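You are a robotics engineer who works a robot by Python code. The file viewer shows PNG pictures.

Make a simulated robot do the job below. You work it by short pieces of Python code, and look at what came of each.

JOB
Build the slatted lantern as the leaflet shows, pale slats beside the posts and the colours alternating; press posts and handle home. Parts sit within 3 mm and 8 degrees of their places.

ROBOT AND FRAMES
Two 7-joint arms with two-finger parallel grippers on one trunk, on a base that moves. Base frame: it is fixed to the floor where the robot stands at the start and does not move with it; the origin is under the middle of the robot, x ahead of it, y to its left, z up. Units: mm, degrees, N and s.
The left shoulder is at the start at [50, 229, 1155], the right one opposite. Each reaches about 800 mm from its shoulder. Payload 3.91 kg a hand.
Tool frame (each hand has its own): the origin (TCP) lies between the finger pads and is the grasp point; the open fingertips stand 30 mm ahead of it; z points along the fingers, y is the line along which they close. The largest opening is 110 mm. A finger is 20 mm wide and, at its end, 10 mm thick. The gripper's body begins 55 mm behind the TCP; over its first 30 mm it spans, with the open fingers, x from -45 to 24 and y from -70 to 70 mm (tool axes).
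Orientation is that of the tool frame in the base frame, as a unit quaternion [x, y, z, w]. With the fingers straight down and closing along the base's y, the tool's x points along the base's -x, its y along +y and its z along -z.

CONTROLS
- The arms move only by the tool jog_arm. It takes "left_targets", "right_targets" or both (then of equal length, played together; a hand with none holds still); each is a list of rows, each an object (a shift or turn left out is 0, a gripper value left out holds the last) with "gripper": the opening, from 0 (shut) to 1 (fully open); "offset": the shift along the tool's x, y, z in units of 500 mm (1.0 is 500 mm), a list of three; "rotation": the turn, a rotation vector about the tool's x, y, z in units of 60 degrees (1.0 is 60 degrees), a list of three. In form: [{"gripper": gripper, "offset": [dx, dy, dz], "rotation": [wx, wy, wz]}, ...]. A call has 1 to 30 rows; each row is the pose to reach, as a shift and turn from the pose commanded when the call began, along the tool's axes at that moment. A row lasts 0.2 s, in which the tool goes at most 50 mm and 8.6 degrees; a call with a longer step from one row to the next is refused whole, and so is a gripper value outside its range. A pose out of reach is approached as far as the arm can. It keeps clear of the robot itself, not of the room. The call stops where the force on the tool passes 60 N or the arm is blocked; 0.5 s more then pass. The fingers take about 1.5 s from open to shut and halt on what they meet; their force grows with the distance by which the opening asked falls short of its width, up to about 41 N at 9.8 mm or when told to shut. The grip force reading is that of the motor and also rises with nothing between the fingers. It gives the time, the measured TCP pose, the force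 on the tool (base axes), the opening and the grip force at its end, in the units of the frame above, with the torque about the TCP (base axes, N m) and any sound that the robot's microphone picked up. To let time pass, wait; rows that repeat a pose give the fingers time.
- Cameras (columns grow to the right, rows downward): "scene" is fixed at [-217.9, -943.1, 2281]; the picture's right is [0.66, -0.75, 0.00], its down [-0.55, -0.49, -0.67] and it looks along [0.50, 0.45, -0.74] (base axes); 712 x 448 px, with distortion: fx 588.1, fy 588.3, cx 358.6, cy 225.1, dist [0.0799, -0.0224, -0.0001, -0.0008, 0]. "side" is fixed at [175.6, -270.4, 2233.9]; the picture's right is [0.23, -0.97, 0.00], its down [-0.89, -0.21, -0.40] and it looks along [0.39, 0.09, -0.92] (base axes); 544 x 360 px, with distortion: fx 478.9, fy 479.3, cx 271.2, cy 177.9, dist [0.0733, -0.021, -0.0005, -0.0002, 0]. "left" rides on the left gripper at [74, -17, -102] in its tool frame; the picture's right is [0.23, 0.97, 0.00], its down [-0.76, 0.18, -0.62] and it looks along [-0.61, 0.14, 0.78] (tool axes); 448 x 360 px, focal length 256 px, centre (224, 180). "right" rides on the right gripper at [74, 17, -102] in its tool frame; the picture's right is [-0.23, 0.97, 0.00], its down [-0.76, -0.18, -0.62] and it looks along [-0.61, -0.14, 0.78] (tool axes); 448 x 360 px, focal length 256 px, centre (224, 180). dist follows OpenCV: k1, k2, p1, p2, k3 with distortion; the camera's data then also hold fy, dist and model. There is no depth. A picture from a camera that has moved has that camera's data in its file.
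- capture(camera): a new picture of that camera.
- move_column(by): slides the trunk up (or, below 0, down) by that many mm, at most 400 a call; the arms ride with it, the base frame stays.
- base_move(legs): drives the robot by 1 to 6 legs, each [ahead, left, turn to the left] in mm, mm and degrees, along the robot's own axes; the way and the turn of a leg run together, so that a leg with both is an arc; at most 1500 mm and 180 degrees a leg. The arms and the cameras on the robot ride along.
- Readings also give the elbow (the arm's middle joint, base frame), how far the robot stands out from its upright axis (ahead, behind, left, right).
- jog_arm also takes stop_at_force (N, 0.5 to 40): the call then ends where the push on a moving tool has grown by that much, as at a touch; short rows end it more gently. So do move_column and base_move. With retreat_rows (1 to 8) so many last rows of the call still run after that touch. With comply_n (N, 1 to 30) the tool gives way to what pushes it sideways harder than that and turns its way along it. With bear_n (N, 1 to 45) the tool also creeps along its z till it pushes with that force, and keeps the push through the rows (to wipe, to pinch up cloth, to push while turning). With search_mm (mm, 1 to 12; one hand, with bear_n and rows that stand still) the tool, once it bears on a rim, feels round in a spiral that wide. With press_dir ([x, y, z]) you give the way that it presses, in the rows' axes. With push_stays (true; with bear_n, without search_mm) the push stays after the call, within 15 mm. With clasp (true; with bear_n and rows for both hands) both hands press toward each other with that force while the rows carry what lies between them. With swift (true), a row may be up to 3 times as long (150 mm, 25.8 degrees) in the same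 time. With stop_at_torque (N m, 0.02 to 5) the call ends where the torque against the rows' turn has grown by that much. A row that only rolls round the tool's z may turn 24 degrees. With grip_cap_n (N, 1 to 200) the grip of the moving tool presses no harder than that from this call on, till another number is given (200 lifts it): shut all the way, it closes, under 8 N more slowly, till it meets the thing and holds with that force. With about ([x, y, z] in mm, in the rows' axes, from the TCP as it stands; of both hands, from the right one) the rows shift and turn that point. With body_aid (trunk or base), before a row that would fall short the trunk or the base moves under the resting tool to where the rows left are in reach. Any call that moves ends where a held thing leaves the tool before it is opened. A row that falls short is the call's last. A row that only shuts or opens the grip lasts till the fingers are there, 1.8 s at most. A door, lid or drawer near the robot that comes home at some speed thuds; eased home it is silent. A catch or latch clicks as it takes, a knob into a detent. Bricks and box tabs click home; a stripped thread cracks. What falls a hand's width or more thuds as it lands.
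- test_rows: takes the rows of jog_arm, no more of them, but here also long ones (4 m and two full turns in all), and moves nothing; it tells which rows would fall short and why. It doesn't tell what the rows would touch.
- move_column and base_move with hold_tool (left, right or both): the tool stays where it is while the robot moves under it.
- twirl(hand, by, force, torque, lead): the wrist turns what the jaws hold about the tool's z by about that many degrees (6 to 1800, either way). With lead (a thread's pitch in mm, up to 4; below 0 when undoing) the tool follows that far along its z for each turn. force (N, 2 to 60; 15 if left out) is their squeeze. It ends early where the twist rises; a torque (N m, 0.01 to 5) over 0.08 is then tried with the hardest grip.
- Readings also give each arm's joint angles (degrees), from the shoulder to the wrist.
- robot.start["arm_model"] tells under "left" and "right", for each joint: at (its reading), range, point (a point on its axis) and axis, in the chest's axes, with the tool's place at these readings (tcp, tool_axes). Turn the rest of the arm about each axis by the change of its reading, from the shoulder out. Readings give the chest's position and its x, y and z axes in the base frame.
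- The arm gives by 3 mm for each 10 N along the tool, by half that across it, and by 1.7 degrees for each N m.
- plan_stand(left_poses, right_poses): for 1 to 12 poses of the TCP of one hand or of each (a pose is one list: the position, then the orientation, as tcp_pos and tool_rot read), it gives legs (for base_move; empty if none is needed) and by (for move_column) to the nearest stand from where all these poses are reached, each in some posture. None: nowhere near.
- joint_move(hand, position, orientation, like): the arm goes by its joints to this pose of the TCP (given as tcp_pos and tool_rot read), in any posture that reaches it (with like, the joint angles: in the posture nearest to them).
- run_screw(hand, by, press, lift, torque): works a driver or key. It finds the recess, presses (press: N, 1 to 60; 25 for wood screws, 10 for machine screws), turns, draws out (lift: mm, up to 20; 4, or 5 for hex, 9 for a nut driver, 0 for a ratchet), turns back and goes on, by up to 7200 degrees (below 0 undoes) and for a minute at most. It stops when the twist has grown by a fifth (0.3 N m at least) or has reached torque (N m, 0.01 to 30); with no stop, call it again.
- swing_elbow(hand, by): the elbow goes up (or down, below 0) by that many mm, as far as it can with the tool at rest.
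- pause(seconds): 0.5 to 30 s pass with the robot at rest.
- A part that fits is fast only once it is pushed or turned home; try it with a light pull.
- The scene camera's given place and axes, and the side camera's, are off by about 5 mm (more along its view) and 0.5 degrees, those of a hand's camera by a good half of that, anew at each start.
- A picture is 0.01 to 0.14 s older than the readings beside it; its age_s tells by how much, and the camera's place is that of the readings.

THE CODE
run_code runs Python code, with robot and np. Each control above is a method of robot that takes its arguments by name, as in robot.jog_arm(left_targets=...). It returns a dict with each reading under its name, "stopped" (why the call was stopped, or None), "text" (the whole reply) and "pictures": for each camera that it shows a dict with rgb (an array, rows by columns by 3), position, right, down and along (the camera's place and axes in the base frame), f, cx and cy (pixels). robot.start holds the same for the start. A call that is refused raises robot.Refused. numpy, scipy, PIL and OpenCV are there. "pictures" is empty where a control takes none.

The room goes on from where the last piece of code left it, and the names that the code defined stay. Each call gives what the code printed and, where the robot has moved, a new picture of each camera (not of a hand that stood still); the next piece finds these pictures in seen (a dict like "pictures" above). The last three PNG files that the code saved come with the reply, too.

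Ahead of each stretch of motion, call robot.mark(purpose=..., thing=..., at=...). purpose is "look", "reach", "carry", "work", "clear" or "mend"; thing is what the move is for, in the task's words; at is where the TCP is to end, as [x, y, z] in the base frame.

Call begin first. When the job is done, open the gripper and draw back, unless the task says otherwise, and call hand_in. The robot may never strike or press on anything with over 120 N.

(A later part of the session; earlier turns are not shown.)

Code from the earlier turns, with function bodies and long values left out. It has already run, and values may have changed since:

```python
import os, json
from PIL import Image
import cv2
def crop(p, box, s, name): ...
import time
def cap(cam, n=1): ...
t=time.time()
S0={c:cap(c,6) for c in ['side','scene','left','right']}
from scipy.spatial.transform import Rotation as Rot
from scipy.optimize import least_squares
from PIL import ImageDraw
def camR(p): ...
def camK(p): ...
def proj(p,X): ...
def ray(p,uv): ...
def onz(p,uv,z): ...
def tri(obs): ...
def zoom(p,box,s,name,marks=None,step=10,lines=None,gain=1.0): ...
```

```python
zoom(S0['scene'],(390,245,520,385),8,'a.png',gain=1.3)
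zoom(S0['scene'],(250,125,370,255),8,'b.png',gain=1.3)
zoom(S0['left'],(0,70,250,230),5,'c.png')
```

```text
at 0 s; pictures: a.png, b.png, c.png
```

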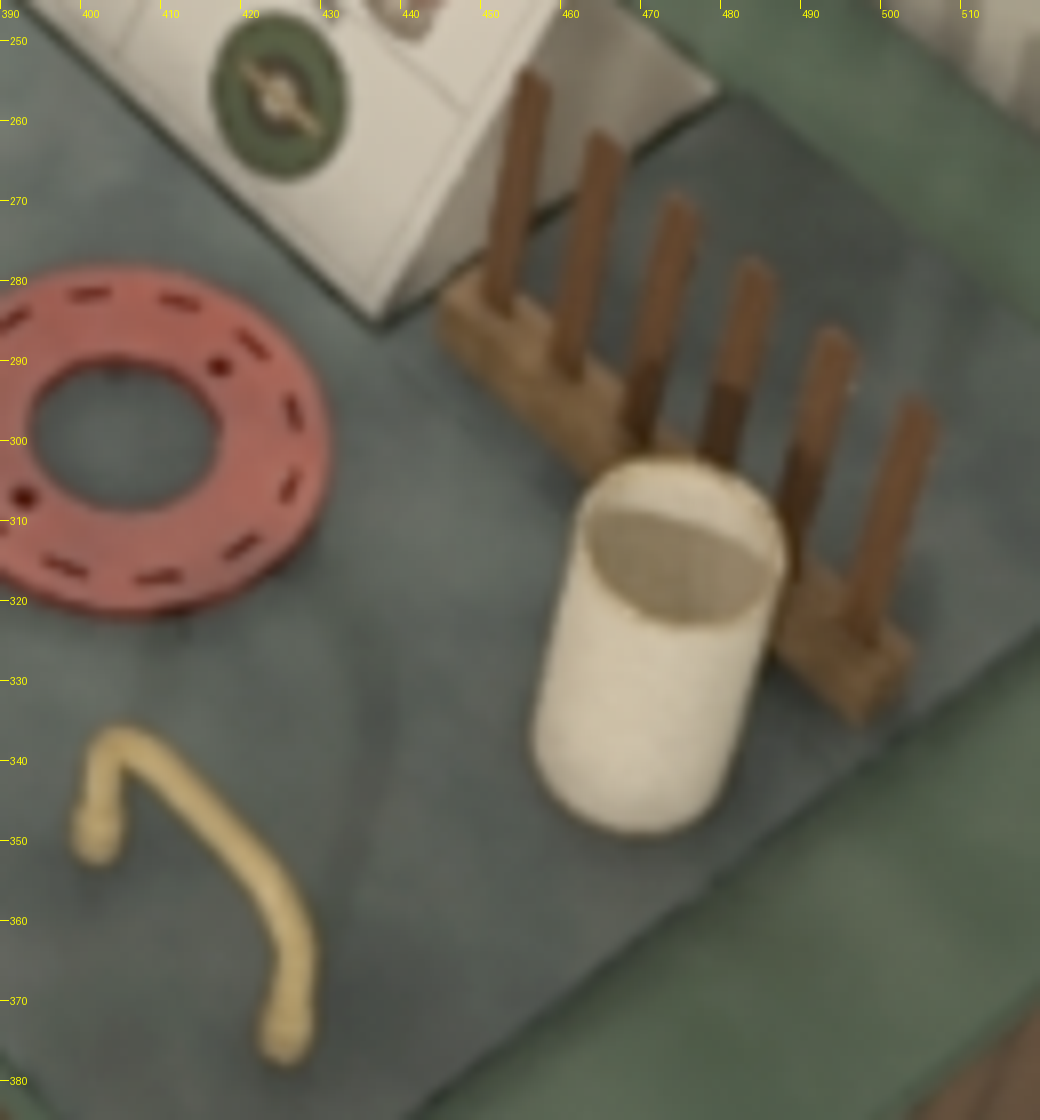

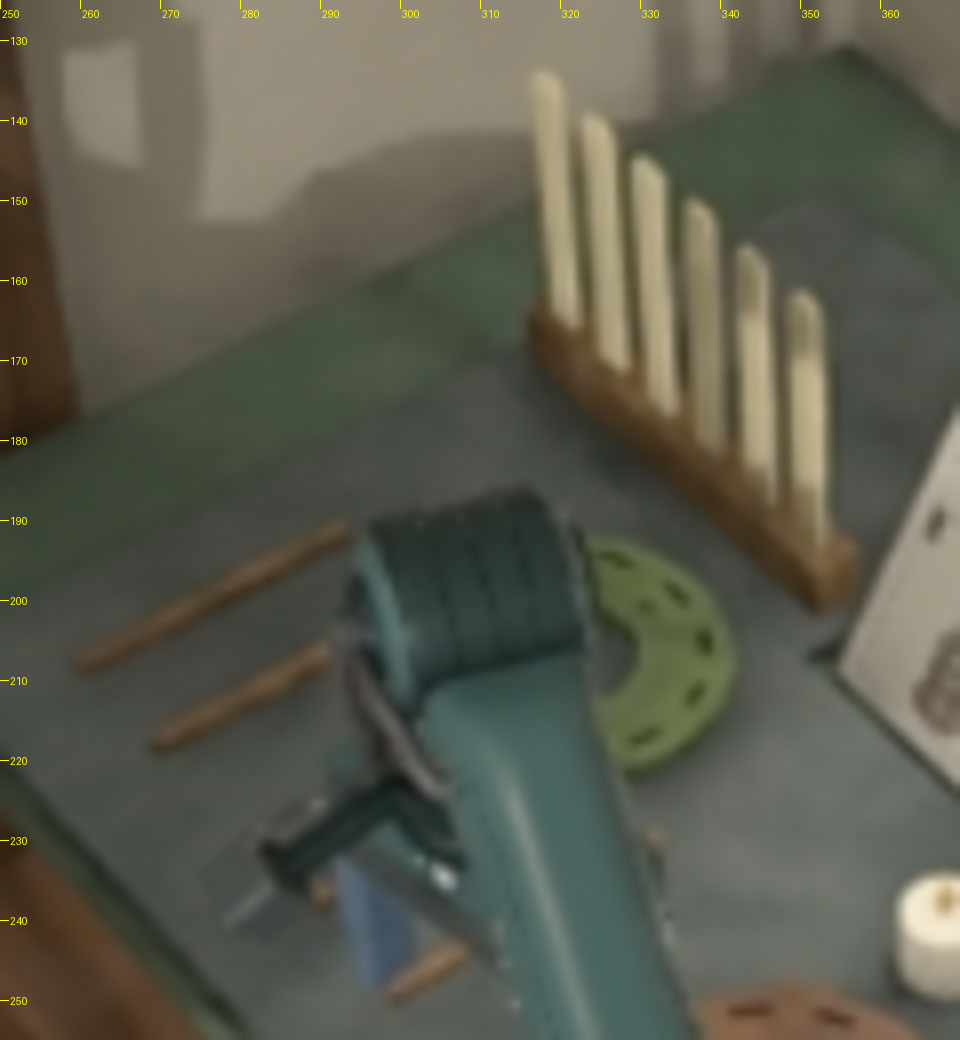

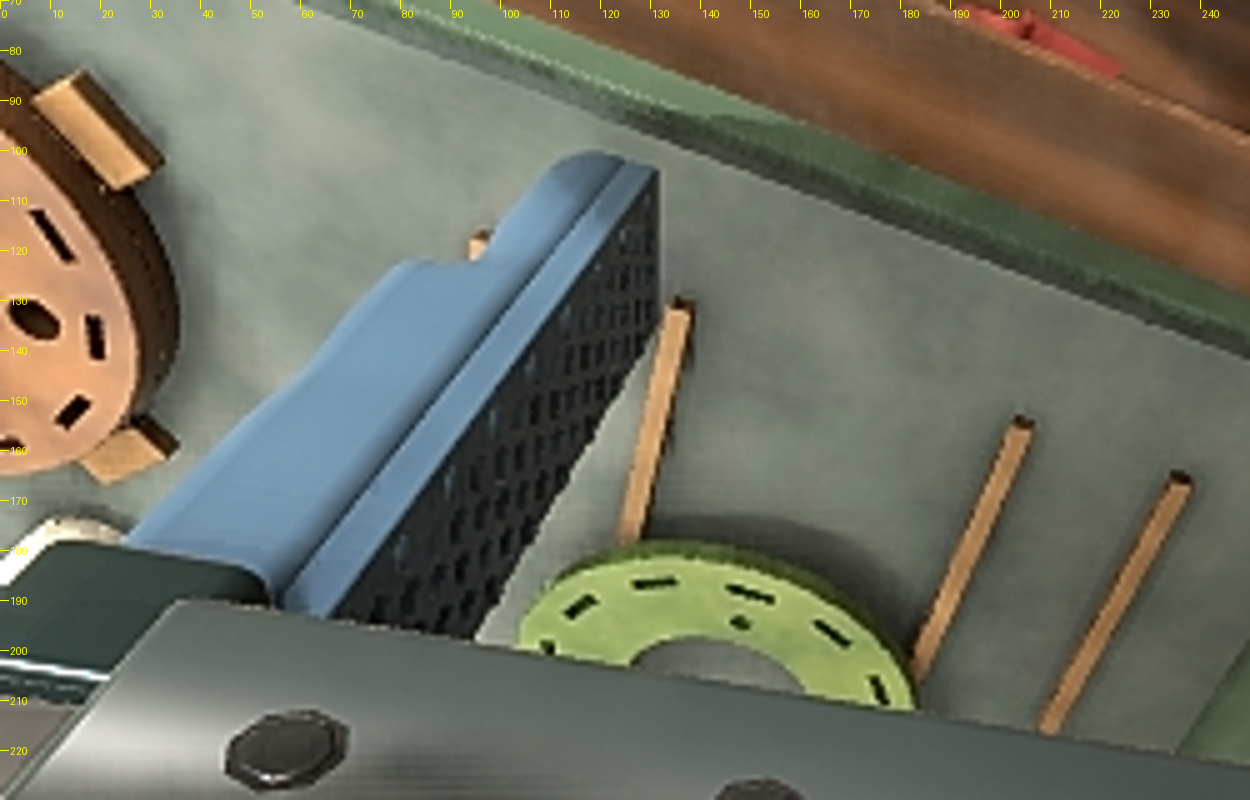

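```python
sd,sc,lf,rt=S0['side'],S0['scene'],S0['left'],S0['right']
pts={
'baseholeL':[(sd,(247.8,223.4)),(rt,(305,152)),(lf,(6.8,133.6))],
'baseholeR':[(sc,(355.9,276.9)),(rt,(245.9,154.9))],
'wick':[(sd,(264.9,188.0)),(sc,(368.3,236.5)),(rt,(297.3,216.5))],
'redholeN':[(sd,(325.1,247.7)),(sc,(393,307.1)),(rt,(162,166.6))],
'redholeF':[(sd,(336,219.7)),(sc,(417.4,290.8)),(rt,(171.8,205.8))],
'post1':[(sd,(309.5,257.6)),(sc,(364.1,285.5)),(rt,(144.2,177.5))],
'post2':[(sd,(326.5,264.6)),(sc,(375.4,297.5))],
'grnholeN':[(sd,(188.8,185.6)),(lf,(148,194.5))],
'grnholeF':[(sd,(202.3,161.7)),(sc,(330.7,200.8))],
'pale1':[(sd,(159.5,101.6)),(sc,(318.3,134.3))],
'pale6':[(sd,(213.8,121.9)),(sc,(350.7,161.8))],
'dark1':[(sd,(370.6,181.2)),(sc,(456.8,253.7))],
'dark6':[(sd,(433,204.8)),(sc,(505.3,295.3))],
'shadetop':[(sd,(413.4,230.6)),(sc,(475.3,312.7))],
'hfootL':[(sd,(355.6,285.8)),(sc,(402,350.5)),(rt,(80.5,133))],
'hfootR':[(sd,(387.7,298.9)),(sc,(425.6,375.3)),(rt,(23.5,137))],
'leafBR':[(sd,(347,203.5)),(sc,(437,284.8)),(rt,(174,223.8))],
'leafBL':[(sd,(228.8,157.6)),(sc,(355,208.5))],
'leafTL':[(sd,(242.6,77.3)),(sc,(390.7,133.7))],
'leafTR':[(sd,(376.9,124.8)),(sc,(483,205.3))],
'stick1':[(sd,(137.3,203)),(sc,(260,208.3)),(lf,(236,165.5))],
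'stick2':[(sd,(153.6,210)),(sc,(269.3,218.3)),(lf,(204.5,154.5))],
'rackcorner':[(sd,(329.5,275)),(sc,(382.7,327.8)),(rt,(125,133.5))],
}
for k,o in pts.items():
    X,e=tri(o); print(k,X,e)
```

```text
baseholeL [620.18 -90.84 816.89] [array([ 0. , -1.5]), array([-0.1, -3.5]), array([-1.9,  0.6])]
baseholeR [ 616.9  -189.47  807.21] [array([-0. ,  0.1]), array([0.1, 0.2])]
wick [ 738.8  -122.49  849.26] [array([ 1.7, -2.3]), array([-2.8, -0.8]), array([-3.1, -2.5])]
redholeN [ 605.69 -343.16  802.88] [array([ 1.4, -1.9]), array([-1.6,  0.1]), array([-0.7, -1.7])]
redholeF [ 702.25 -360.34  803.42] [array([ 1.6, -1.8]), array([-1.8, -0.1]), array([-0.7, -1.7])]
post1 [ 522.05 -299.52  955.28] [array([ 1.5, -1.5]), array([-1.7,  0.4]), array([-0.2, -1. ])]
post2 [ 514.91 -347.53  949.08] [array([ 1.2, -1.4]), array([-1.6,  0.7])]
grnholeN [697.88 126.15 812.95] [array([-0.3, -0.5]), array([-0.6, -0.8])]
grnholeF [799.5  104.36 806.93] [array([ 2. , -2.1]), array([-2.5,  1. ])]
pale1 [898.32 249.52 965.67] [array([ 2. , -2.2]), array([-2.4,  1. ])]
pale6 [867.5   67.28 965.5 ] [array([ 1.8, -2.1]), array([-2.3,  1.1])]
dark1 [ 784.52 -426.97  956.33] [array([ 1.4, -1.7]), array([-1.9,  1.1])]
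dark6 [ 754.94 -609.46  951.24] [array([ 1.5, -1.7]), array([-2. ,  1.1])]
shadetop [ 677.34 -571.49  916.62] [array([ 1.1, -1.2]), array([-1.5,  0.8])]
hfootL [ 513.87 -453.5   794.96] [array([ 1.6, -1.5]), array([-1.3, -0.2]), array([-0.2, -2.1])]
hfootR [ 497.55 -550.56  796.32] [array([ 1.7, -1.3]), array([-1.1, -0.5]), array([-0.2, -2.5])]
leafBR [ 771.87 -385.17  786.21] [array([ 1.3, -2.1]), array([-1.9, -0.1]), array([-1.2, -1.7])]
leafBL [843.07  27.92 786.69] [array([ 1.8, -2. ]), array([-2.3,  1. ])]
leafTL [ 998.48    6.4  1036.61] [array([ 1.9, -2.5]), array([-2.4,  1.5])]
leafTR [ 925.95 -408.44 1035.96] [array([ 1.4, -1.8]), array([-1.9,  1.2])]
stick1 [616.35 271.72 792.13] [array([ 0.8, -2.1]), array([-2.4,  1.6]), array([-1.4,  1.2])]
stick2 [606.09 213.01 791.37] [array([ 1.1, -2.2]), array([-2.5,  1.5]), array([-1.1,  1. ])]
rackcorner [ 523.93 -371.08  813.81] [array([ 1.7, -1.9]), array([-1.6,  0.1]), array([-0.4, -2.1])]
at 0 s; pictures: none, as the robot has not moved
```

```python
def gray(p): return p['rgb'].astype(np.float32).max(2)*0.5+p['rgb'].astype(np.float32).mean(2)*0.5
def blob(p,uv,r=7,bright=False,frac=0.4,ch=None):
    g=gray(p) if ch is None else p['rgb'][...,ch].astype(np.float32)
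    if bright: g=255-g
    s=4
    u0,v0=int(uv[0])-r,int(uv[1])-r
    if u0<0 or v0<0 or u0+2*r+1>g.shape[1] or v0+2*r+1>g.shape[0]: 
        g=np.pad(g,r+2,mode='edge'); w=g[v0+r+2:v0+3*r+3,u0+r+2:u0+3*r+3]
    else: w=g[v0:v0+2*r+1,u0:u0+2*r+1]
    w=cv2.resize(w,None,fx=s,fy=s,interpolation=cv2.INTER_CUBIC)
    yy,xx=np.mgrid[:w.shape[0],:w.shape[1]]; U=u0+(xx+.5)/s; V=v0+(yy+.5)/s
    near=np.hypot(U-uv[0],V-uv[1])<2.0
    i=np.argmin(np.where(near,w,1e9)); lo=w.flat[i]; bg=np.percentile(w,70)
    th=lo+(bg-lo)*(1-frac)
    n,lab=cv2.connectedComponents((w<th).astype(np.uint8)); m=lab==lab.flat[i]
    wt=np.minimum(th-w,(th-lo)*0.6)*m
    return np.array([(U*wt).sum()/wt.sum(),(V*wt).sum()/wt.sum()]), m.sum()/s/s, bg-lo
def discpts(c,yaw,rs,rh,tilt=(0,0)):
    a=np.radians(yaw+30*np.arange(12)); P=np.c_[rs*np.cos(a),rs*np.sin(a)]
    a=np.radians(yaw+np.array([0,180])); P=np.r_[P,np.c_[rh*np.cos(a),rh*np.sin(a)]]
    return np.c_[P+np.array(c[:2]), c[2]+P@np.array(tilt)]
# hand picks: index 0 = slot by the hole towards +y (base) / far hole (rings); counter-clockwise from above; 12,13 holes
picks={
('base','right'):{0:(315.5,151.3),1:(313,133.8),2:(299.3,120.4),3:(278,116.2),4:(255.9,122.5),5:(240.4,137.5),6:(235.5,155.4),7:(241.2,171),8:(254.8,181.2),9:(273,184),10:(292,179.4),11:(307.4,168),12:(305,152),13:(245.9,154.9)},
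('base','left'):{0:(19,137.3),1:(10.5,117),11:(14.5,152.3),12:(6.8,133.6)},
('base','side'):{0:(242.8,221.2),1:(241,231.8),11:(249.9,213),10:(259.8,209.4),9:(270.8,210.6),8:(279.2,217),7:(283.4,226.7),6:(282.2,237.2),12:(247.8,223.4)},
('base','scene'):{10:(343.8,251.2),9:(354.3,252.1),8:(362.9,257),7:(367,265),6:(365.9,273.4),5:(359.3,280.6),13:(355.9,276.9)},
}
for (o,c),d in picks.items():
    for i,uv in d.items():
        b=blob(S0[c],uv); print(o,c,i,b[0],round(b[1],1),round(b[2]), onz(S0[c],b[0],810)[0])
```

```text
base right 0 [315.46 151.32] 23.5 107 [634.64 -71.95 810.  ]
base right 1 [312.96 133.77] 24.4 116 [599.25 -75.56 810.  ]
base right 2 [299.28 120.49] 29.2 111 [570.4  -96.17 810.  ]
base right 3 [278.03 116.39] 30.8 113 [ 555.87 -128.1   810.  ]
base right 4 [255.95 122.93] 27.2 121 [ 559.05 -163.3   810.  ]
base right 5 [240.59 137.7 ] 23.6 124 [ 579.54 -191.99  810.  ]
base right 6 [235.57 155.42] 20.8 140 [ 611.73 -207.    810.  ]
base right 7 [241.37 171.24] 17.2 125 [ 647.61 -203.57  810.  ]
base right 8 [254.75 181.21] 17.1 122 [ 676.18 -183.46  810.  ]
base right 9 [273.02 184.17] 17.9 99 [ 691.15 -150.91  810.  ]
base right 10 [291.98 179.51] 18.8 100 [ 687.9  -115.23  810.  ]
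base right 11 [307.27 168.03] 19.6 113 [667.45 -86.69 810.  ]
base right 12 [305.02 151.94] 46.8 125 [631.84 -89.43 810.  ]
base right 13 [245.86 154.95] 46.4 131 [ 614.82 -189.46  810.  ]
base left 0 [ 19.13 137.47] 28.1 204 [626.57 -76.34 810.  ]
base left 1 [ 10.54 117.14] 30.6 198 [592.29 -80.01 810.  ]
base left 11 [ 14.61 152.43] 24.4 211 [658.38 -90.7  810.  ]
base left 12 [  6.83 133.9 ] 59.6 191 [624.1  -93.39 810.  ]
base side 0 [242.9  221.58] 9.8 52 [619.86 -74.68 810.  ]
base side 1 [241.07 231.83] 11.0 42 [586.44 -77.62 810.  ]
base side 11 [250.19 212.99] 9.4 58 [652.52 -89.79 810.  ]
base side 10 [259.73 209.57] 8.1 55 [ 670.51 -116.28  810.  ]
base side 9 [271.06 210.91] 8.1 59 [ 674.33 -152.1   810.  ]
base side 8 [279.37 217.38] 9.0 60 [ 659.46 -182.37  810.  ]
base side 7 [283.41 226.31] 8.6 57 [ 633.87 -201.12  810.  ]
base side 6 [282.13 237.53] 8.2 46 [ 597.82 -205.18  810.  ]
base side 12 [247.91 223.51] 14.5 73 [617.34 -91.48 810.  ]
base scene 10 [344.03 251.34] 9.8 32 [667.57 -92.51 810.  ]
base scene 9 [354.31 252.34] 8.1 36 [ 686.63 -120.32  810.  ]
base scene 8 [362.85 257.37] 7.8 40 [ 689.25 -154.98  810.  ]
base scene 7 [367.01 265.25] 8.3 43 [ 673.79 -186.25  810.  ]
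base scene 6 [366.01 273.55] 8.1 44 [ 646.63 -205.77  810.  ]
base scene 5 [359.26 280.61] 8.5 47 [ 611.81 -208.24  810.  ]
base scene 13 [355.97 277.03] 11.4 75 [ 615.43 -191.29  810.  ]
at 0 s; pictures: none, as the robot has not moved
```

```python
CAMS=['side','scene','left','right']
CAL={c:np.zeros(6) for c in CAMS}   # shift (camera axes, mm), turn (camera axes, deg)
def fix(p,cam,cal=None):
    d=(CAL if cal is None else cal)[cam]; R=camR(p)
    q=dict(p); q['position']=np.array(p['position'])+d[:3]@R
    R2=Rot.from_rotvec(np.radians(d[3:])).as_matrix().T@R
    q['right'],q['down'],q['along']=R2
    return q
picks[('base','scene')]={11:(343.8,251.2),10:(354.3,252.1),9:(362.9,257),8:(367,265),7:(365.9,273.4),6:(359.3,280.6),13:(355.9,276.9)}
picks[('red','side')]={0:(337.7,215),1:(327,213.7),2:(317,217.5),3:(310.8,225.4),4:(309.6,235.9),5:(314.1,246.2),6:(323.3,252.7),7:(334.2,254.1),8:(344.6,250.2),9:(350.8,241.7),10:(351.8,231.3),11:(346.7,221.2),12:(336,219.7),13:(325.1,247.7)}
picks[('red','scene')]={0:(421.7,288),1:(412.5,282.7),2:(401.3,281.7),3:(391.6,285.1),4:(385.2,292.2),5:(384,301.4),6:(388.7,309.8),7:(398.2,315.8),8:(409.7,317.1),9:(420.2,313.3),10:(426.3,305.8),11:(426.7,296.5),12:(417.4,290.8),13:(393,307.1)}
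picks[('red','right')]={0:(173.7,211.8),1:(188.7,208.2),2:(199,199),3:(201.7,186.2),4:(194.8,172.3),5:(179.5,162),11:(157,209.5),10:(142.3,201.3),12:(171.8,205.8),13:(162,166.6)}
picks[('grn','side')]={0:(204.6,157.3),1:(194.6,156),2:(184.5,159.2),3:(177.7,166),4:(175.4,175.3),5:(178.5,184),6:(186.6,190),7:(197,191.4),8:(207.2,187.8),9:(214.2,180.5),10:(216,171.3),11:(212.7,162.8),12:(202.3,161.7),13:(188.8,185.6)}
picks[('grn','scene')]={0:(334.6,199.3),1:(327,194.8),11:(338,205.2),10:(337,211.5),9:(330.6,217),12:(330.7,200.8)}
picks[('grn','left')]={6:(150,188.8),5:(166.5,196.5),4:(175.7,207.8),7:(131,186.5),8:(116,191.2),13:(148,194.5)}
OBS=[]  # (object, index, cam, picture, uv, sigma)
for (o,c),d in picks.items():
    for i,uv in d.items():
        OBS.append((o,i,c,S0[c],blob(S0[c],uv,r=6)[0],0.15))
cm={id(sd):'side',id(sc):'scene',id(lf):'left',id(rt):'right'}
free=['wick','post1','post2','pale1','pale6','dark1','dark6','shadetop','leafBR','leafBL','leafTL','leafTR','stick1','stick2']
for k in free:
    for p,uv in pts[k]:
        if k=='wick' and p is rt: continue
        OBS.append((k,0,cm[id(p)],p,np.array(uv),0.5))
PAR={'rs':np.array([68.]),'rh':np.array([50.]),'base':np.array([622,-140,810,80.,0,0]),'red':np.array([654,-352,803,-10.,0,0]),'grn':np.array([748,115,810,-10.,0,0])}
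for k in free: PAR[k]=tri(pts[k])[0]
PRI={}  # name -> (mean, sigma)
PRI['base']=(np.zeros(6),np.array([1e6,1e6,1e6,1e6,.0005,.0005]))
def model(o,par):
    v=par[o]
    if len(v)==6: return discpts(v[:3],v[3],par['rs'][0],par['rh'][0],v[4:6])
    return v[None]
SIG={'side':[4,4,8,.4,.4,.4],'scene':[4,4,8,.4,.4,.4],'left':[2,2,3,.25,.25,.25],'right':[2,2,3,.25,.25,.25]}
def BA(verbose=True):
    names=list(PAR); 
    x0=np.concatenate([CAL[c] for c in CAMS]+[PAR[n] for n in names])
    def un(x):
        cal={c:x[6*i:6*i+6] for i,c in enumerate(CAMS)}; par={}; j=24
        for n in names: par[n]=x[j:j+len(PAR[n])]; j+=len(PAR[n])
        return cal,par
    groups={}
    for ob in OBS: groups.setdefault((id(ob[3]),ob[2]),[]).append(ob)
    def res(x,det=False):
        cal,par=un(x); r=[]; M={o:model(o,par) for o in names if o not in('rs','rh')}; D={}
        for (pid,c),obs in groups.items():
            q=fix(obs[0][3],c,cal)
            e=proj(q,[M[ob[0]][ob[1]] for ob in obs])-np.array([ob[4] for ob in obs])
            r.append((e/np.array([ob[5] for ob in obs])[:,None]).ravel())
            if det:
                for ob,ee in zip(obs,e): D.setdefault((ob[0],c,ob[3].get('tag','0')),[]).append(ee)
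        for c in CAMS: r.append(cal[c]/np.array(SIG[c]))
        for n,(m,s) in PRI.items(): r.append((par[n]-m)/s)
        return D if det else np.concatenate(r)
    s=least_squares(res,x0,loss='soft_l1',f_scale=2.0,x_scale='jac')
    cal,par=un(s.x); CAL.update(cal); PAR.update(par)
    cov=np.linalg.pinv(s.jac.T@s.jac); sc_,sp_=un(np.sqrt(np.diag(cov)))
    if verbose:
        for c in CAMS: print(c,CAL[c],'+-',sc_[c])
        for n in names: print(n,np.round(PAR[n],3).tolist(),'+-',sp_[n])
        for k,e in res(s.x,True).items():
            if len(e)>1: print(k,len(e),np.mean(e,0),np.std(e,0))
BA()
```

```text
side [-0.03  2.77 -5.71  0.34  0.06 -0.03] +- [3.11 3.45 4.47 0.15 0.13 0.15]
scene [ 0.4   0.13  1.64 -0.01 -0.34 -0.58] +- [3.37 3.26 6.22 0.11 0.12 0.17]
left [-0.28  1.57 -2.12 -0.09 -0.23  0.07] +- [1.75 1.79 2.43 0.19 0.2  0.16]
right [ 0.33 -1.08  2.88  0.46 -0.12 -0.11] +- [1.63 1.66 2.35 0.15 0.15 0.14]
rs [66.073] +- [0.29]
rh [49.024] +- [0.24]
base [612.818, -140.748, 817.344, 80.418, -0.0, -0.0] +- [2.49 1.83 3.05 0.17 0.   0.  ]
red [652.515, -349.528, 803.663, -9.757, -0.001, 0.0] +- [2.69 2.23 3.06 0.17 0.   0.  ]
grn [750.698, 117.524, 810.203, -9.053, -0.086, 0.021] +- [3.03 2.05 3.24 0.21 0.01 0.01]
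wick [741.105, -118.081, 839.219] +- [4.   2.72 5.87]
post1 [519.892, -297.519, 955.658] +- [2.38 2.02 2.9 ]
post2 [513.567, -345.666, 952.754] +- [2.79 2.33 4.5 ]
pale1 [896.671, 256.238, 965.24] +- [5.37 4.32 6.51]
pale6 [864.117, 71.355, 969.082] +- [4.78 3.32 5.87]
dark1 [779.531, -424.109, 967.387] +- [3.8  2.7  4.65]
dark6 [750.162, -605.684, 964.179] +- [3.73 3.13 4.41]
shadetop [673.923, -568.47, 927.617] +- [3.46 2.96 4.51]
leafBR [770.981, -382.189, 785.44] +- [3.49 2.61 3.86]
leafBL [841.293, 32.297, 788.956] +- [4.81 3.33 6.75]
leafTL [990.792, 8.865, 1046.008] +- [5.35 3.22 5.54]
leafTR [917.331, -405.214, 1050.247] +- [4.4  2.82 4.57]
stick1 [612.306, 271.196, 798.072] +- [3.4  2.65 4.73]
stick2 [602.032, 212.581, 797.978] +- [3.1  2.29 4.3 ]
('base', 'right', '0') 14 [ 0.01 -0.01] [0.09 0.07]
('red', 'right', '0') 10 [-0.  0.] [0.1  0.06]
('base', 'left', '0') 4 [-0.01  0.01] [0.07 0.1 ]
('grn', 'left', '0') 6 [ 0.   -0.01] [0.11 0.07]
('base', 'side', '0') 9 [-0.    0.04] [0.19 0.23]
('red', 'side', '0') 14 [-0.   -0.01] [0.09 0.11]
('grn', 'side', '0') 14 [-0.01 -0.01] [0.16 0.15]
('base', 'scene', '0') 7 [-0.   -0.01] [0.1  0.09]
('red', 'scene', '0') 14 [-0.02 -0.  ] [0.16 0.09]
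('grn', 'scene', '0') 6 [-0.    0.24] [0.18 0.71]
at 0 s; pictures: none, as the robot has not moved
```

```python
def ortho(p,z,xr,yr,s=1.0):
    xs=np.arange(xr[1],xr[0],-1/s); ys=np.arange(yr[1],yr[0],-1/s)
    Y,X=np.meshgrid(ys,xs); uv=proj(p,np.c_[X.ravel(),Y.ravel(),np.full(X.size,z)]).astype(np.float32)-0.5
    img=cv2.remap(p['rgb'],uv[:,0].reshape(X.shape),uv[:,1].reshape(X.shape),cv2.INTER_CUBIC)
    im=Image.fromarray(img); d=ImageDraw.Draw(im)
    st=100 if s<2 else (20 if s<6 else 10)
    for x in range(-(-int(xr[0])//st)*st,int(xr[1]),st): d.text((2,(xr[1]-x)*s-5),'- %d'%x,fill=(255,255,0))
    for y in range(-(-int(yr[0])//st)*st,int(yr[1]),st): d.text(((yr[1]-y)*s-1,2),'|%d'%y,fill=(255,255,0))
    return im
ortho(fix(sd,'side'),795,(300,1100),(-800,500),1.0).save('a.png')
zoom(sc,(40,220,460,448),3,'b.png',gain=1.8,step=20)
zoom(sd,(0,180,544,360),2.5,'c.png',gain=1.8,step=20)
```

```text
at 0 s; pictures: a.png, b.png, c.png
```

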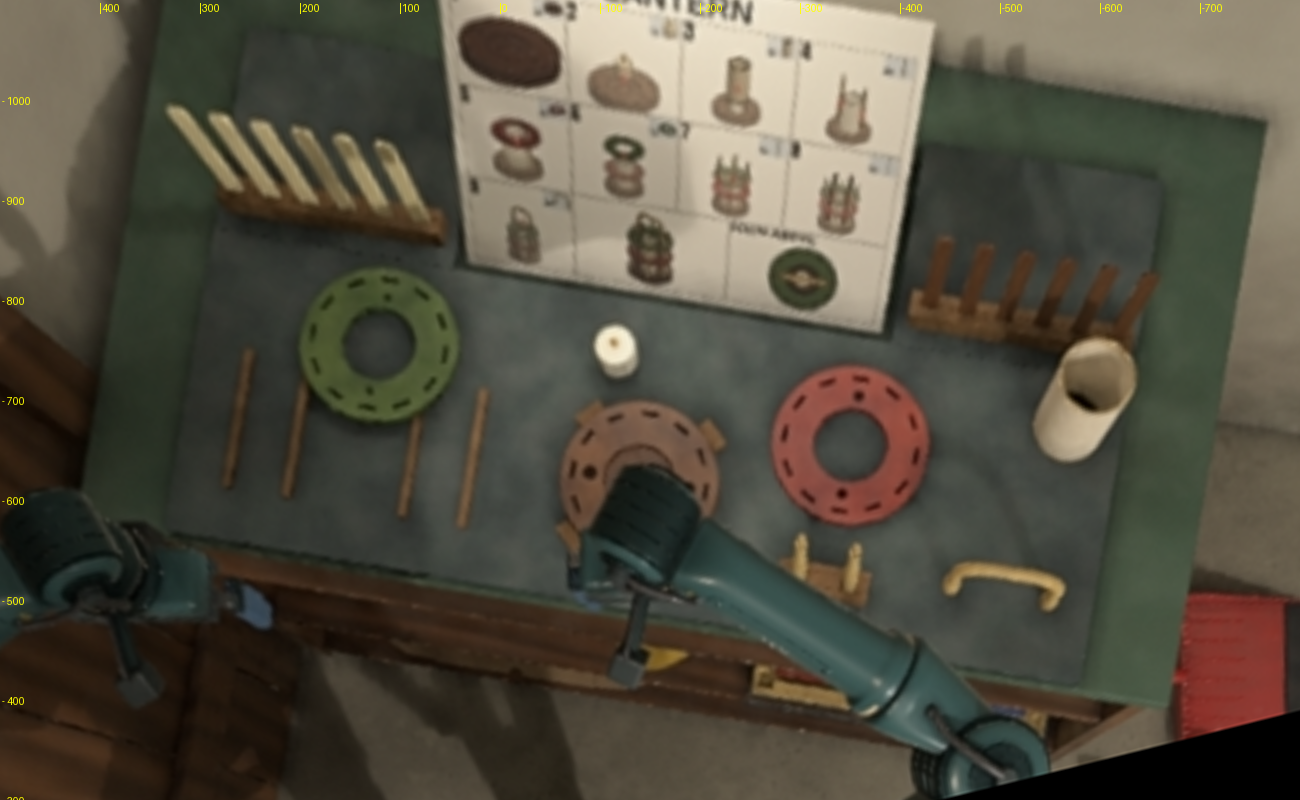

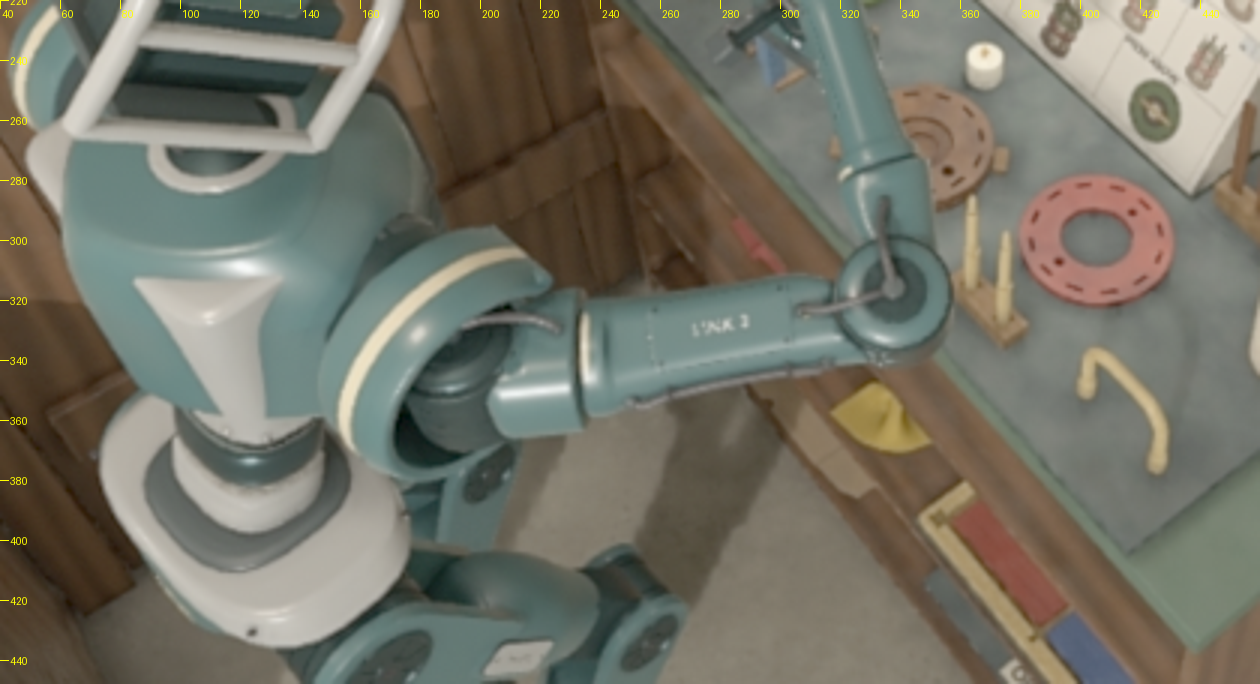

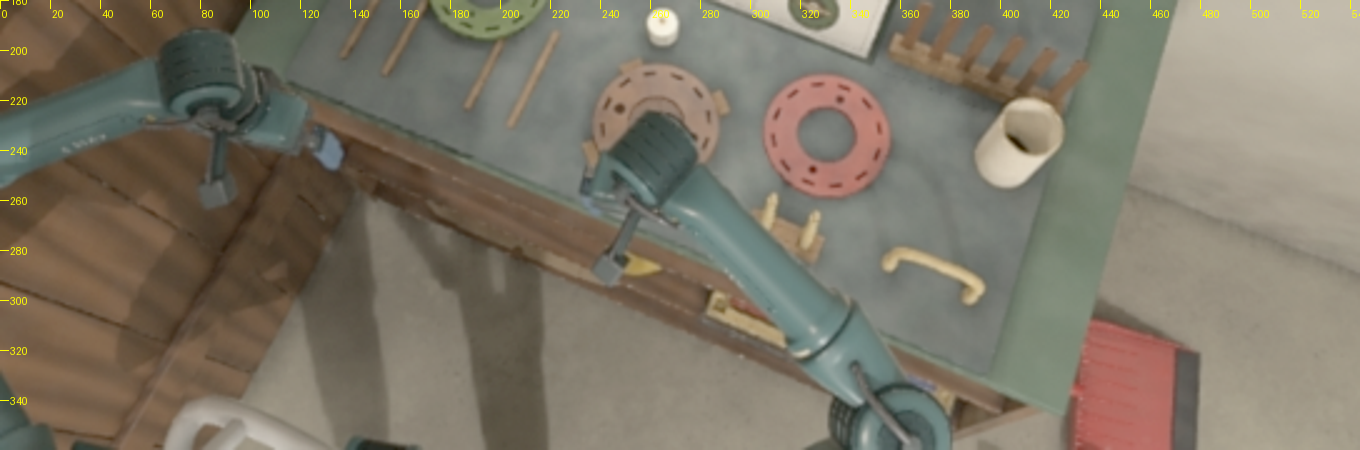

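```python
SD,SC=fix(sd,'side'),fix(sc,'scene')
print('wall-floor',onz(SD,[(142,255),(97,340)],0),onz(SC,[(186,330),(210,345)],0))
for z in (300,400,500,600): print('knee',z,onz(SC,[(268,422),(250,402),(212,372)],z))
print('table corners',onz(SD,[(425,345),(473,170),(172,66)],793),onz(SC,[(440,436),(585,315),(357,131)],793))
TH=-9.65
U=np.array([np.cos(np.radians(TH)),np.sin(np.radians(TH)),0]); V=np.array([-U[1],U[0],0]); Z=np.array([0,0,1.])
def ds(X): X=np.array(X,float); return np.array([X[:3]@U,X[:3]@V,X[2]])
def xyz(d,s,z): return d*U+s*V+z*Z
for k in PAR:
    if len(PAR[k])>=3: print(k,ds(PAR[k][:3]))
def ori(yaw,pitch=0,roll=0):
    # fingers down, camera towards the robot at yaw 0; pitch>0 points the fingers ahead (along yaw); roll about the ahead axis
    return Rot.from_euler('z',yaw,degrees=True)*Rot.from_euler('y',-pitch,degrees=True)*Rot.from_euler('x',roll,degrees=True)*Rot.from_quat([0,1,0,0])
def pose(p,R): return [float(v) for v in p]+[float(v) for v in R.as_quat()]
print(ori(0,30).as_matrix())
r=robot.plan_stand(left_poses=[pose([897,256,980],ori(-10)),pose([864,71,980],ori(-10)),pose([613,-141,980],ori(-10))]); print(r['text'])
r=robot.plan_stand(right_poses=[pose([780,-424,980],ori(-10)),pose([750,-606,980],ori(-10)),pose([613,-141,980],ori(-10))]); print(r['text'])
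r=robot.plan_stand(left_poses=[pose([897,256,980],ori(-10)),pose([864,71,980],ori(-10)),pose([613,-141,980],ori(-10))],right_poses=[pose([780,-424,980],ori(-10)),pose([750,-606,980],ori(-10)),pose([613,-141,980],ori(-10))]); print(r['text'])
```

```text
wall-floor [[613.69 460.23   0.  ]
 [211.57 520.03   0.  ]] [[334.67 595.02   0.  ]
 [358.19 454.66   0.  ]]
knee 300 [[ 228.45 -120.36  300.  ]
 [ 234.34  -18.21  300.  ]
 [ 217.37  174.79  300.  ]]
knee 400 [[ 205.95 -161.9   400.  ]
 [ 211.55  -64.91  400.  ]
 [ 195.43  118.34  400.  ]]
knee 500 [[ 183.46 -203.44  500.  ]
 [ 188.75 -111.61  500.  ]
 [ 173.5    61.89  500.  ]]
knee 600 [[ 160.96 -244.98  600.  ]
 [ 165.96 -158.31  600.  ]
 [ 151.56    5.44  600.  ]]
table corners [[ 396.83 -666.24  793.  ]
 [ 980.18 -764.43  793.  ]
 [1151.88  331.65  793.  ]] [[ 389.2  -678.01  793.  ]
 [ 975.47 -773.62  793.  ]
 [1160.73  314.36  793.  ]]
base [627.74 -36.03 817.34]
red [ 701.87 -235.2   803.66]
grn [720.38 241.7  810.2 ]
wick [750.41   7.82 839.22]
post1 [ 562.41 -206.16  955.66]
post2 [ 564.24 -254.69  952.75]
pale1 [841.03 402.92 965.24]
pale6 [839.93 215.2  969.08]
dark1 [ 839.59 -287.44  967.39]
dark6 [ 841.08 -471.36  964.18]
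shadetop [ 759.68 -447.46  927.62]
leafBR [ 824.14 -247.54  785.44]
leafBL [823.97 172.87 788.96]
leafTL [ 975.29  174.83 1046.01]
leafTR [ 972.28 -245.71 1050.25]
stick1 [558.18 370.   798.07]
stick2 [557.88 310.49 797.98]
[[-0.87  0.    0.5 ]
 [ 0.    1.    0.  ]
 [-0.5   0.   -0.87]]
legs: [[225.0, 150.0, 0.0], [0.0, 0.0, -60.0]]
by: 0.0
legs: [[150.0, -225.0, 0.0], [0.0, 0.0, 30.0]]
by: 0.0
legs: None
by: None
at 0 s; pictures: scene, side
```

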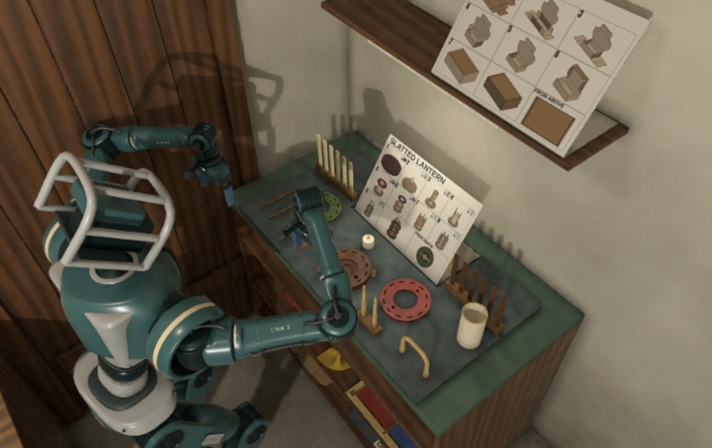

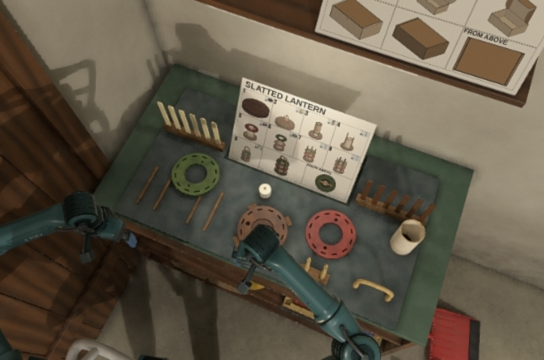

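```python
def Q(p,R): return pose(p,R)
for d in (760,790,820,850,880,910):
    for tag,kw in (('both',dict(left_poses=[Q(xyz(d,200,980),ori(TH+90))],right_poses=[Q(xyz(d,-260,980),ori(TH-90))])),
                   ('R',dict(right_poses=[Q(xyz(d+60,-260,980),ori(TH-90))]))):
        r=robot.plan_stand(**kw); L=r['legs']
        print(d,tag,L,r['by'], None if not L else ds([L[0][0],L[0][1],0]))
print(r.keys())
zoom(sc,(300,0,660,200),3.5,'a.png',gain=1.3,step=20)
zoom(sd,(280,0,544,140),4.5,'b.png',gain=1.3,step=20)
```

```text
760 both [[150.0, -150.0, 0.0], [0.0, 0.0, -15.0]] 0.0 [ 173.02 -122.73    0.  ]
760 R [[150.0, -75.0, 0.0], [0.0, 0.0, 30.0]] 0.0 [160.45 -48.79   0.  ]
790 both None None None
790 R [[150.0, -150.0, 0.0], [0.0, 0.0, 30.0]] 0.0 [ 173.02 -122.73    0.  ]
820 both None None None
820 R [[150.0, -225.0, 0.0], [0.0, 0.0, 60.0]] 0.0 [ 185.59 -196.67    0.  ]
850 both None None None
850 R [[150.0, -225.0, 0.0], [0.0, 0.0, 60.0]] 0.0 [ 185.59 -196.67    0.  ]
880 both None None None
880 R [[150.0, -300.0, 0.0], [0.0, 0.0, 60.0]] 0.0 [ 198.17 -270.61    0.  ]
910 both None None None
910 R [[150.0, -300.0, 0.0], [0.0, 0.0, 60.0]] 0.0 [ 198.17 -270.61    0.  ]
dict_keys(['stopped', 'text', 'legs', 'by', 'pictures'])
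at 0 s; pictures: scene, side, a.png, b.png
```

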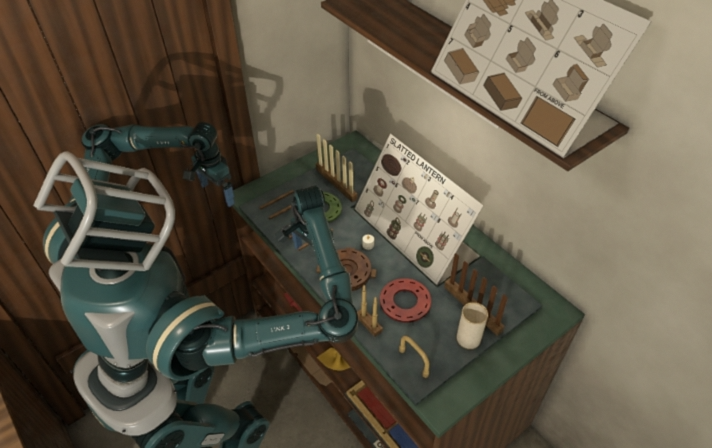

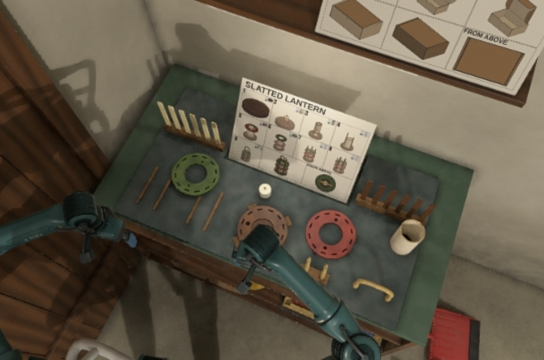

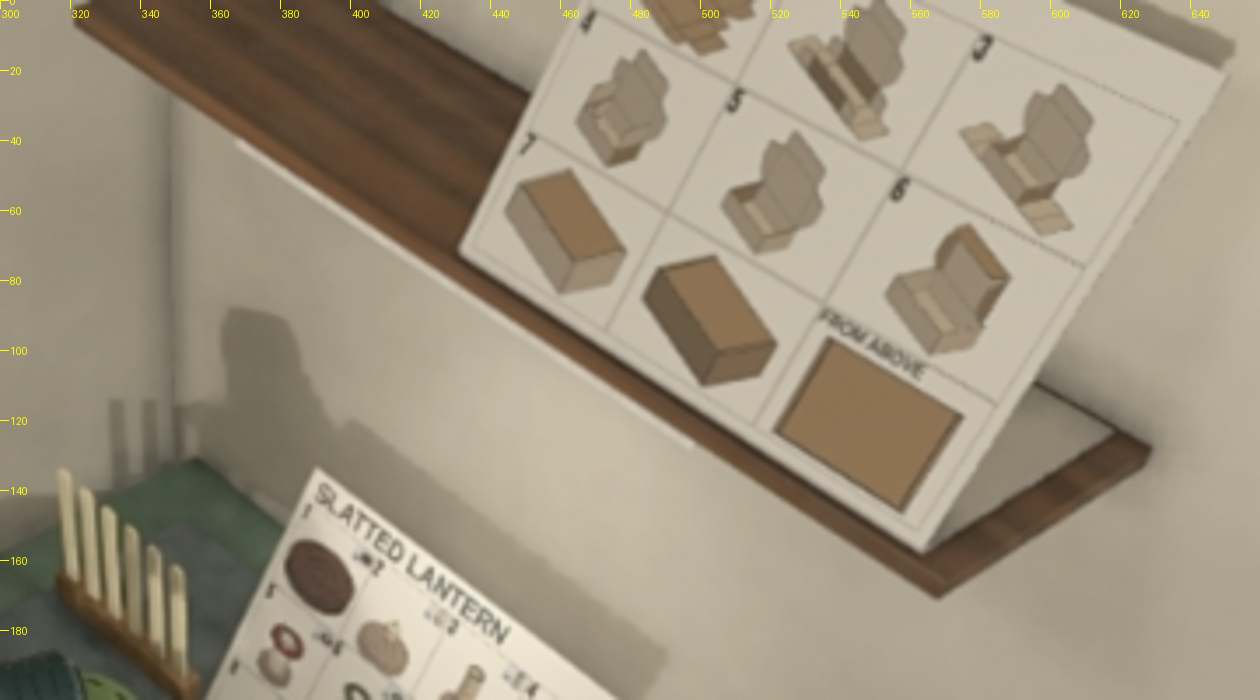

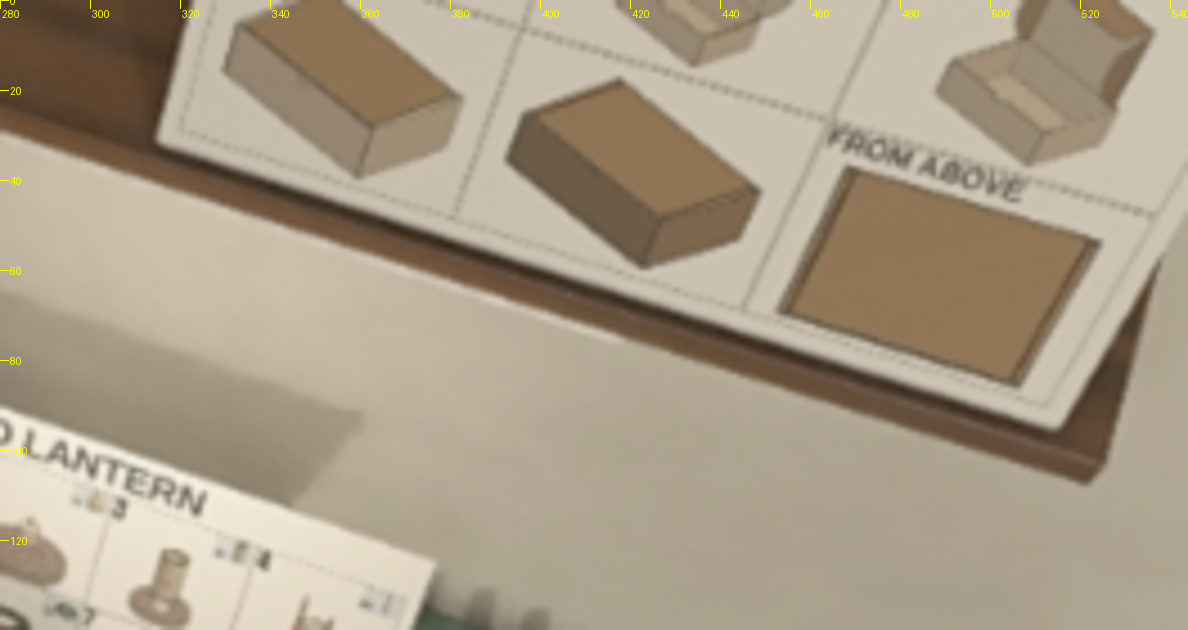

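```python
st0=robot.start
def TP(st,h): return np.array(st[h+'_tcp_pos'],float), Rot.from_quat(st[h+'_tool_rot'])
print(st0['right_tcp_pos'],st0['right_tool_rot'])
for h,p in (('right',rt),('left',lf)):
    t,R=TP(st0,h); print(h,R.inv().apply(p['position']-t), R.inv().apply(camR(p)).round(4).tolist())
t,R=TP(st0,'right')
F=np.array([[x,y,30.] for y in(-55,55) for x in (-10,10)])
m=proj(rt,t+R.apply(F)); m2=proj(fix(rt,'right'),t+R.apply(F)); print(m,m2)
a=zoom(rt,(110,135,160,195),10,None,marks=m); b=zoom(rt,(310,95,360,155),10,None,marks=m)
t,R=TP(st0,'left'); m=proj(lf,t+R.apply(F)); print(m,proj(fix(lf,'left'),t+R.apply(F)))
c=zoom(lf,(100,90,150,150),10,None,marks=m); d=zoom(lf,(295,135,345,195),10,None,marks=m)
def tile(ims,name,cols=2):
    w=max(i.width for i in ims); h=max(i.height for i in ims); rows=-(-len(ims)//cols)
    T=Image.new('RGB',(w*cols,h*rows))
    for k,i in enumerate(ims): T.paste(i,((k%cols)*w,(k//cols)*h))
    T.save(name)
tile([a,b,c,d],'a.png')
zoom(rt,(105,105,185,185),14,'b.png',step=5)
print('shelf',tri([(SC,(568,170.5)),(SD,(521.5,107.3))]))
```

```text
[442.4, -187.8, 1083.3] [0.0, 1.0, 0.0, -0.001]
right [  73.1    16.7  -101.05] [[-0.2271, 0.9739, -0.0004], [-0.7602, -0.1775, -0.6249], [-0.6087, -0.1416, 0.7807]]
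left [  74.1   -16.8  -101.25] [[0.2275, 0.9738, 0.0006], [-0.7601, 0.178, -0.6249], [-0.6086, 0.1418, 0.7807]]
[[143.76 170.57]
 [129.57 143.96]
 [321.62 135.61]
 [321.79 102.79]] [[142.44 174.06]
 [127.97 147.09]
 [323.57 138.94]
 [323.83 105.6 ]]
[[126.65 136.93]
 [126.52 104.42]
 [303.61 171.68]
 [317.7  145.3 ]] [[129.56 134.64]
 [129.54 102.46]
 [304.13 168.85]
 [318.   142.59]]
shelf (array([ 796.77, -637.16, 1408.6 ]), [array([-0.2,  0.2]), array([ 0.2, -0.2])])
at 0 s; pictures: a.png, b.png
```

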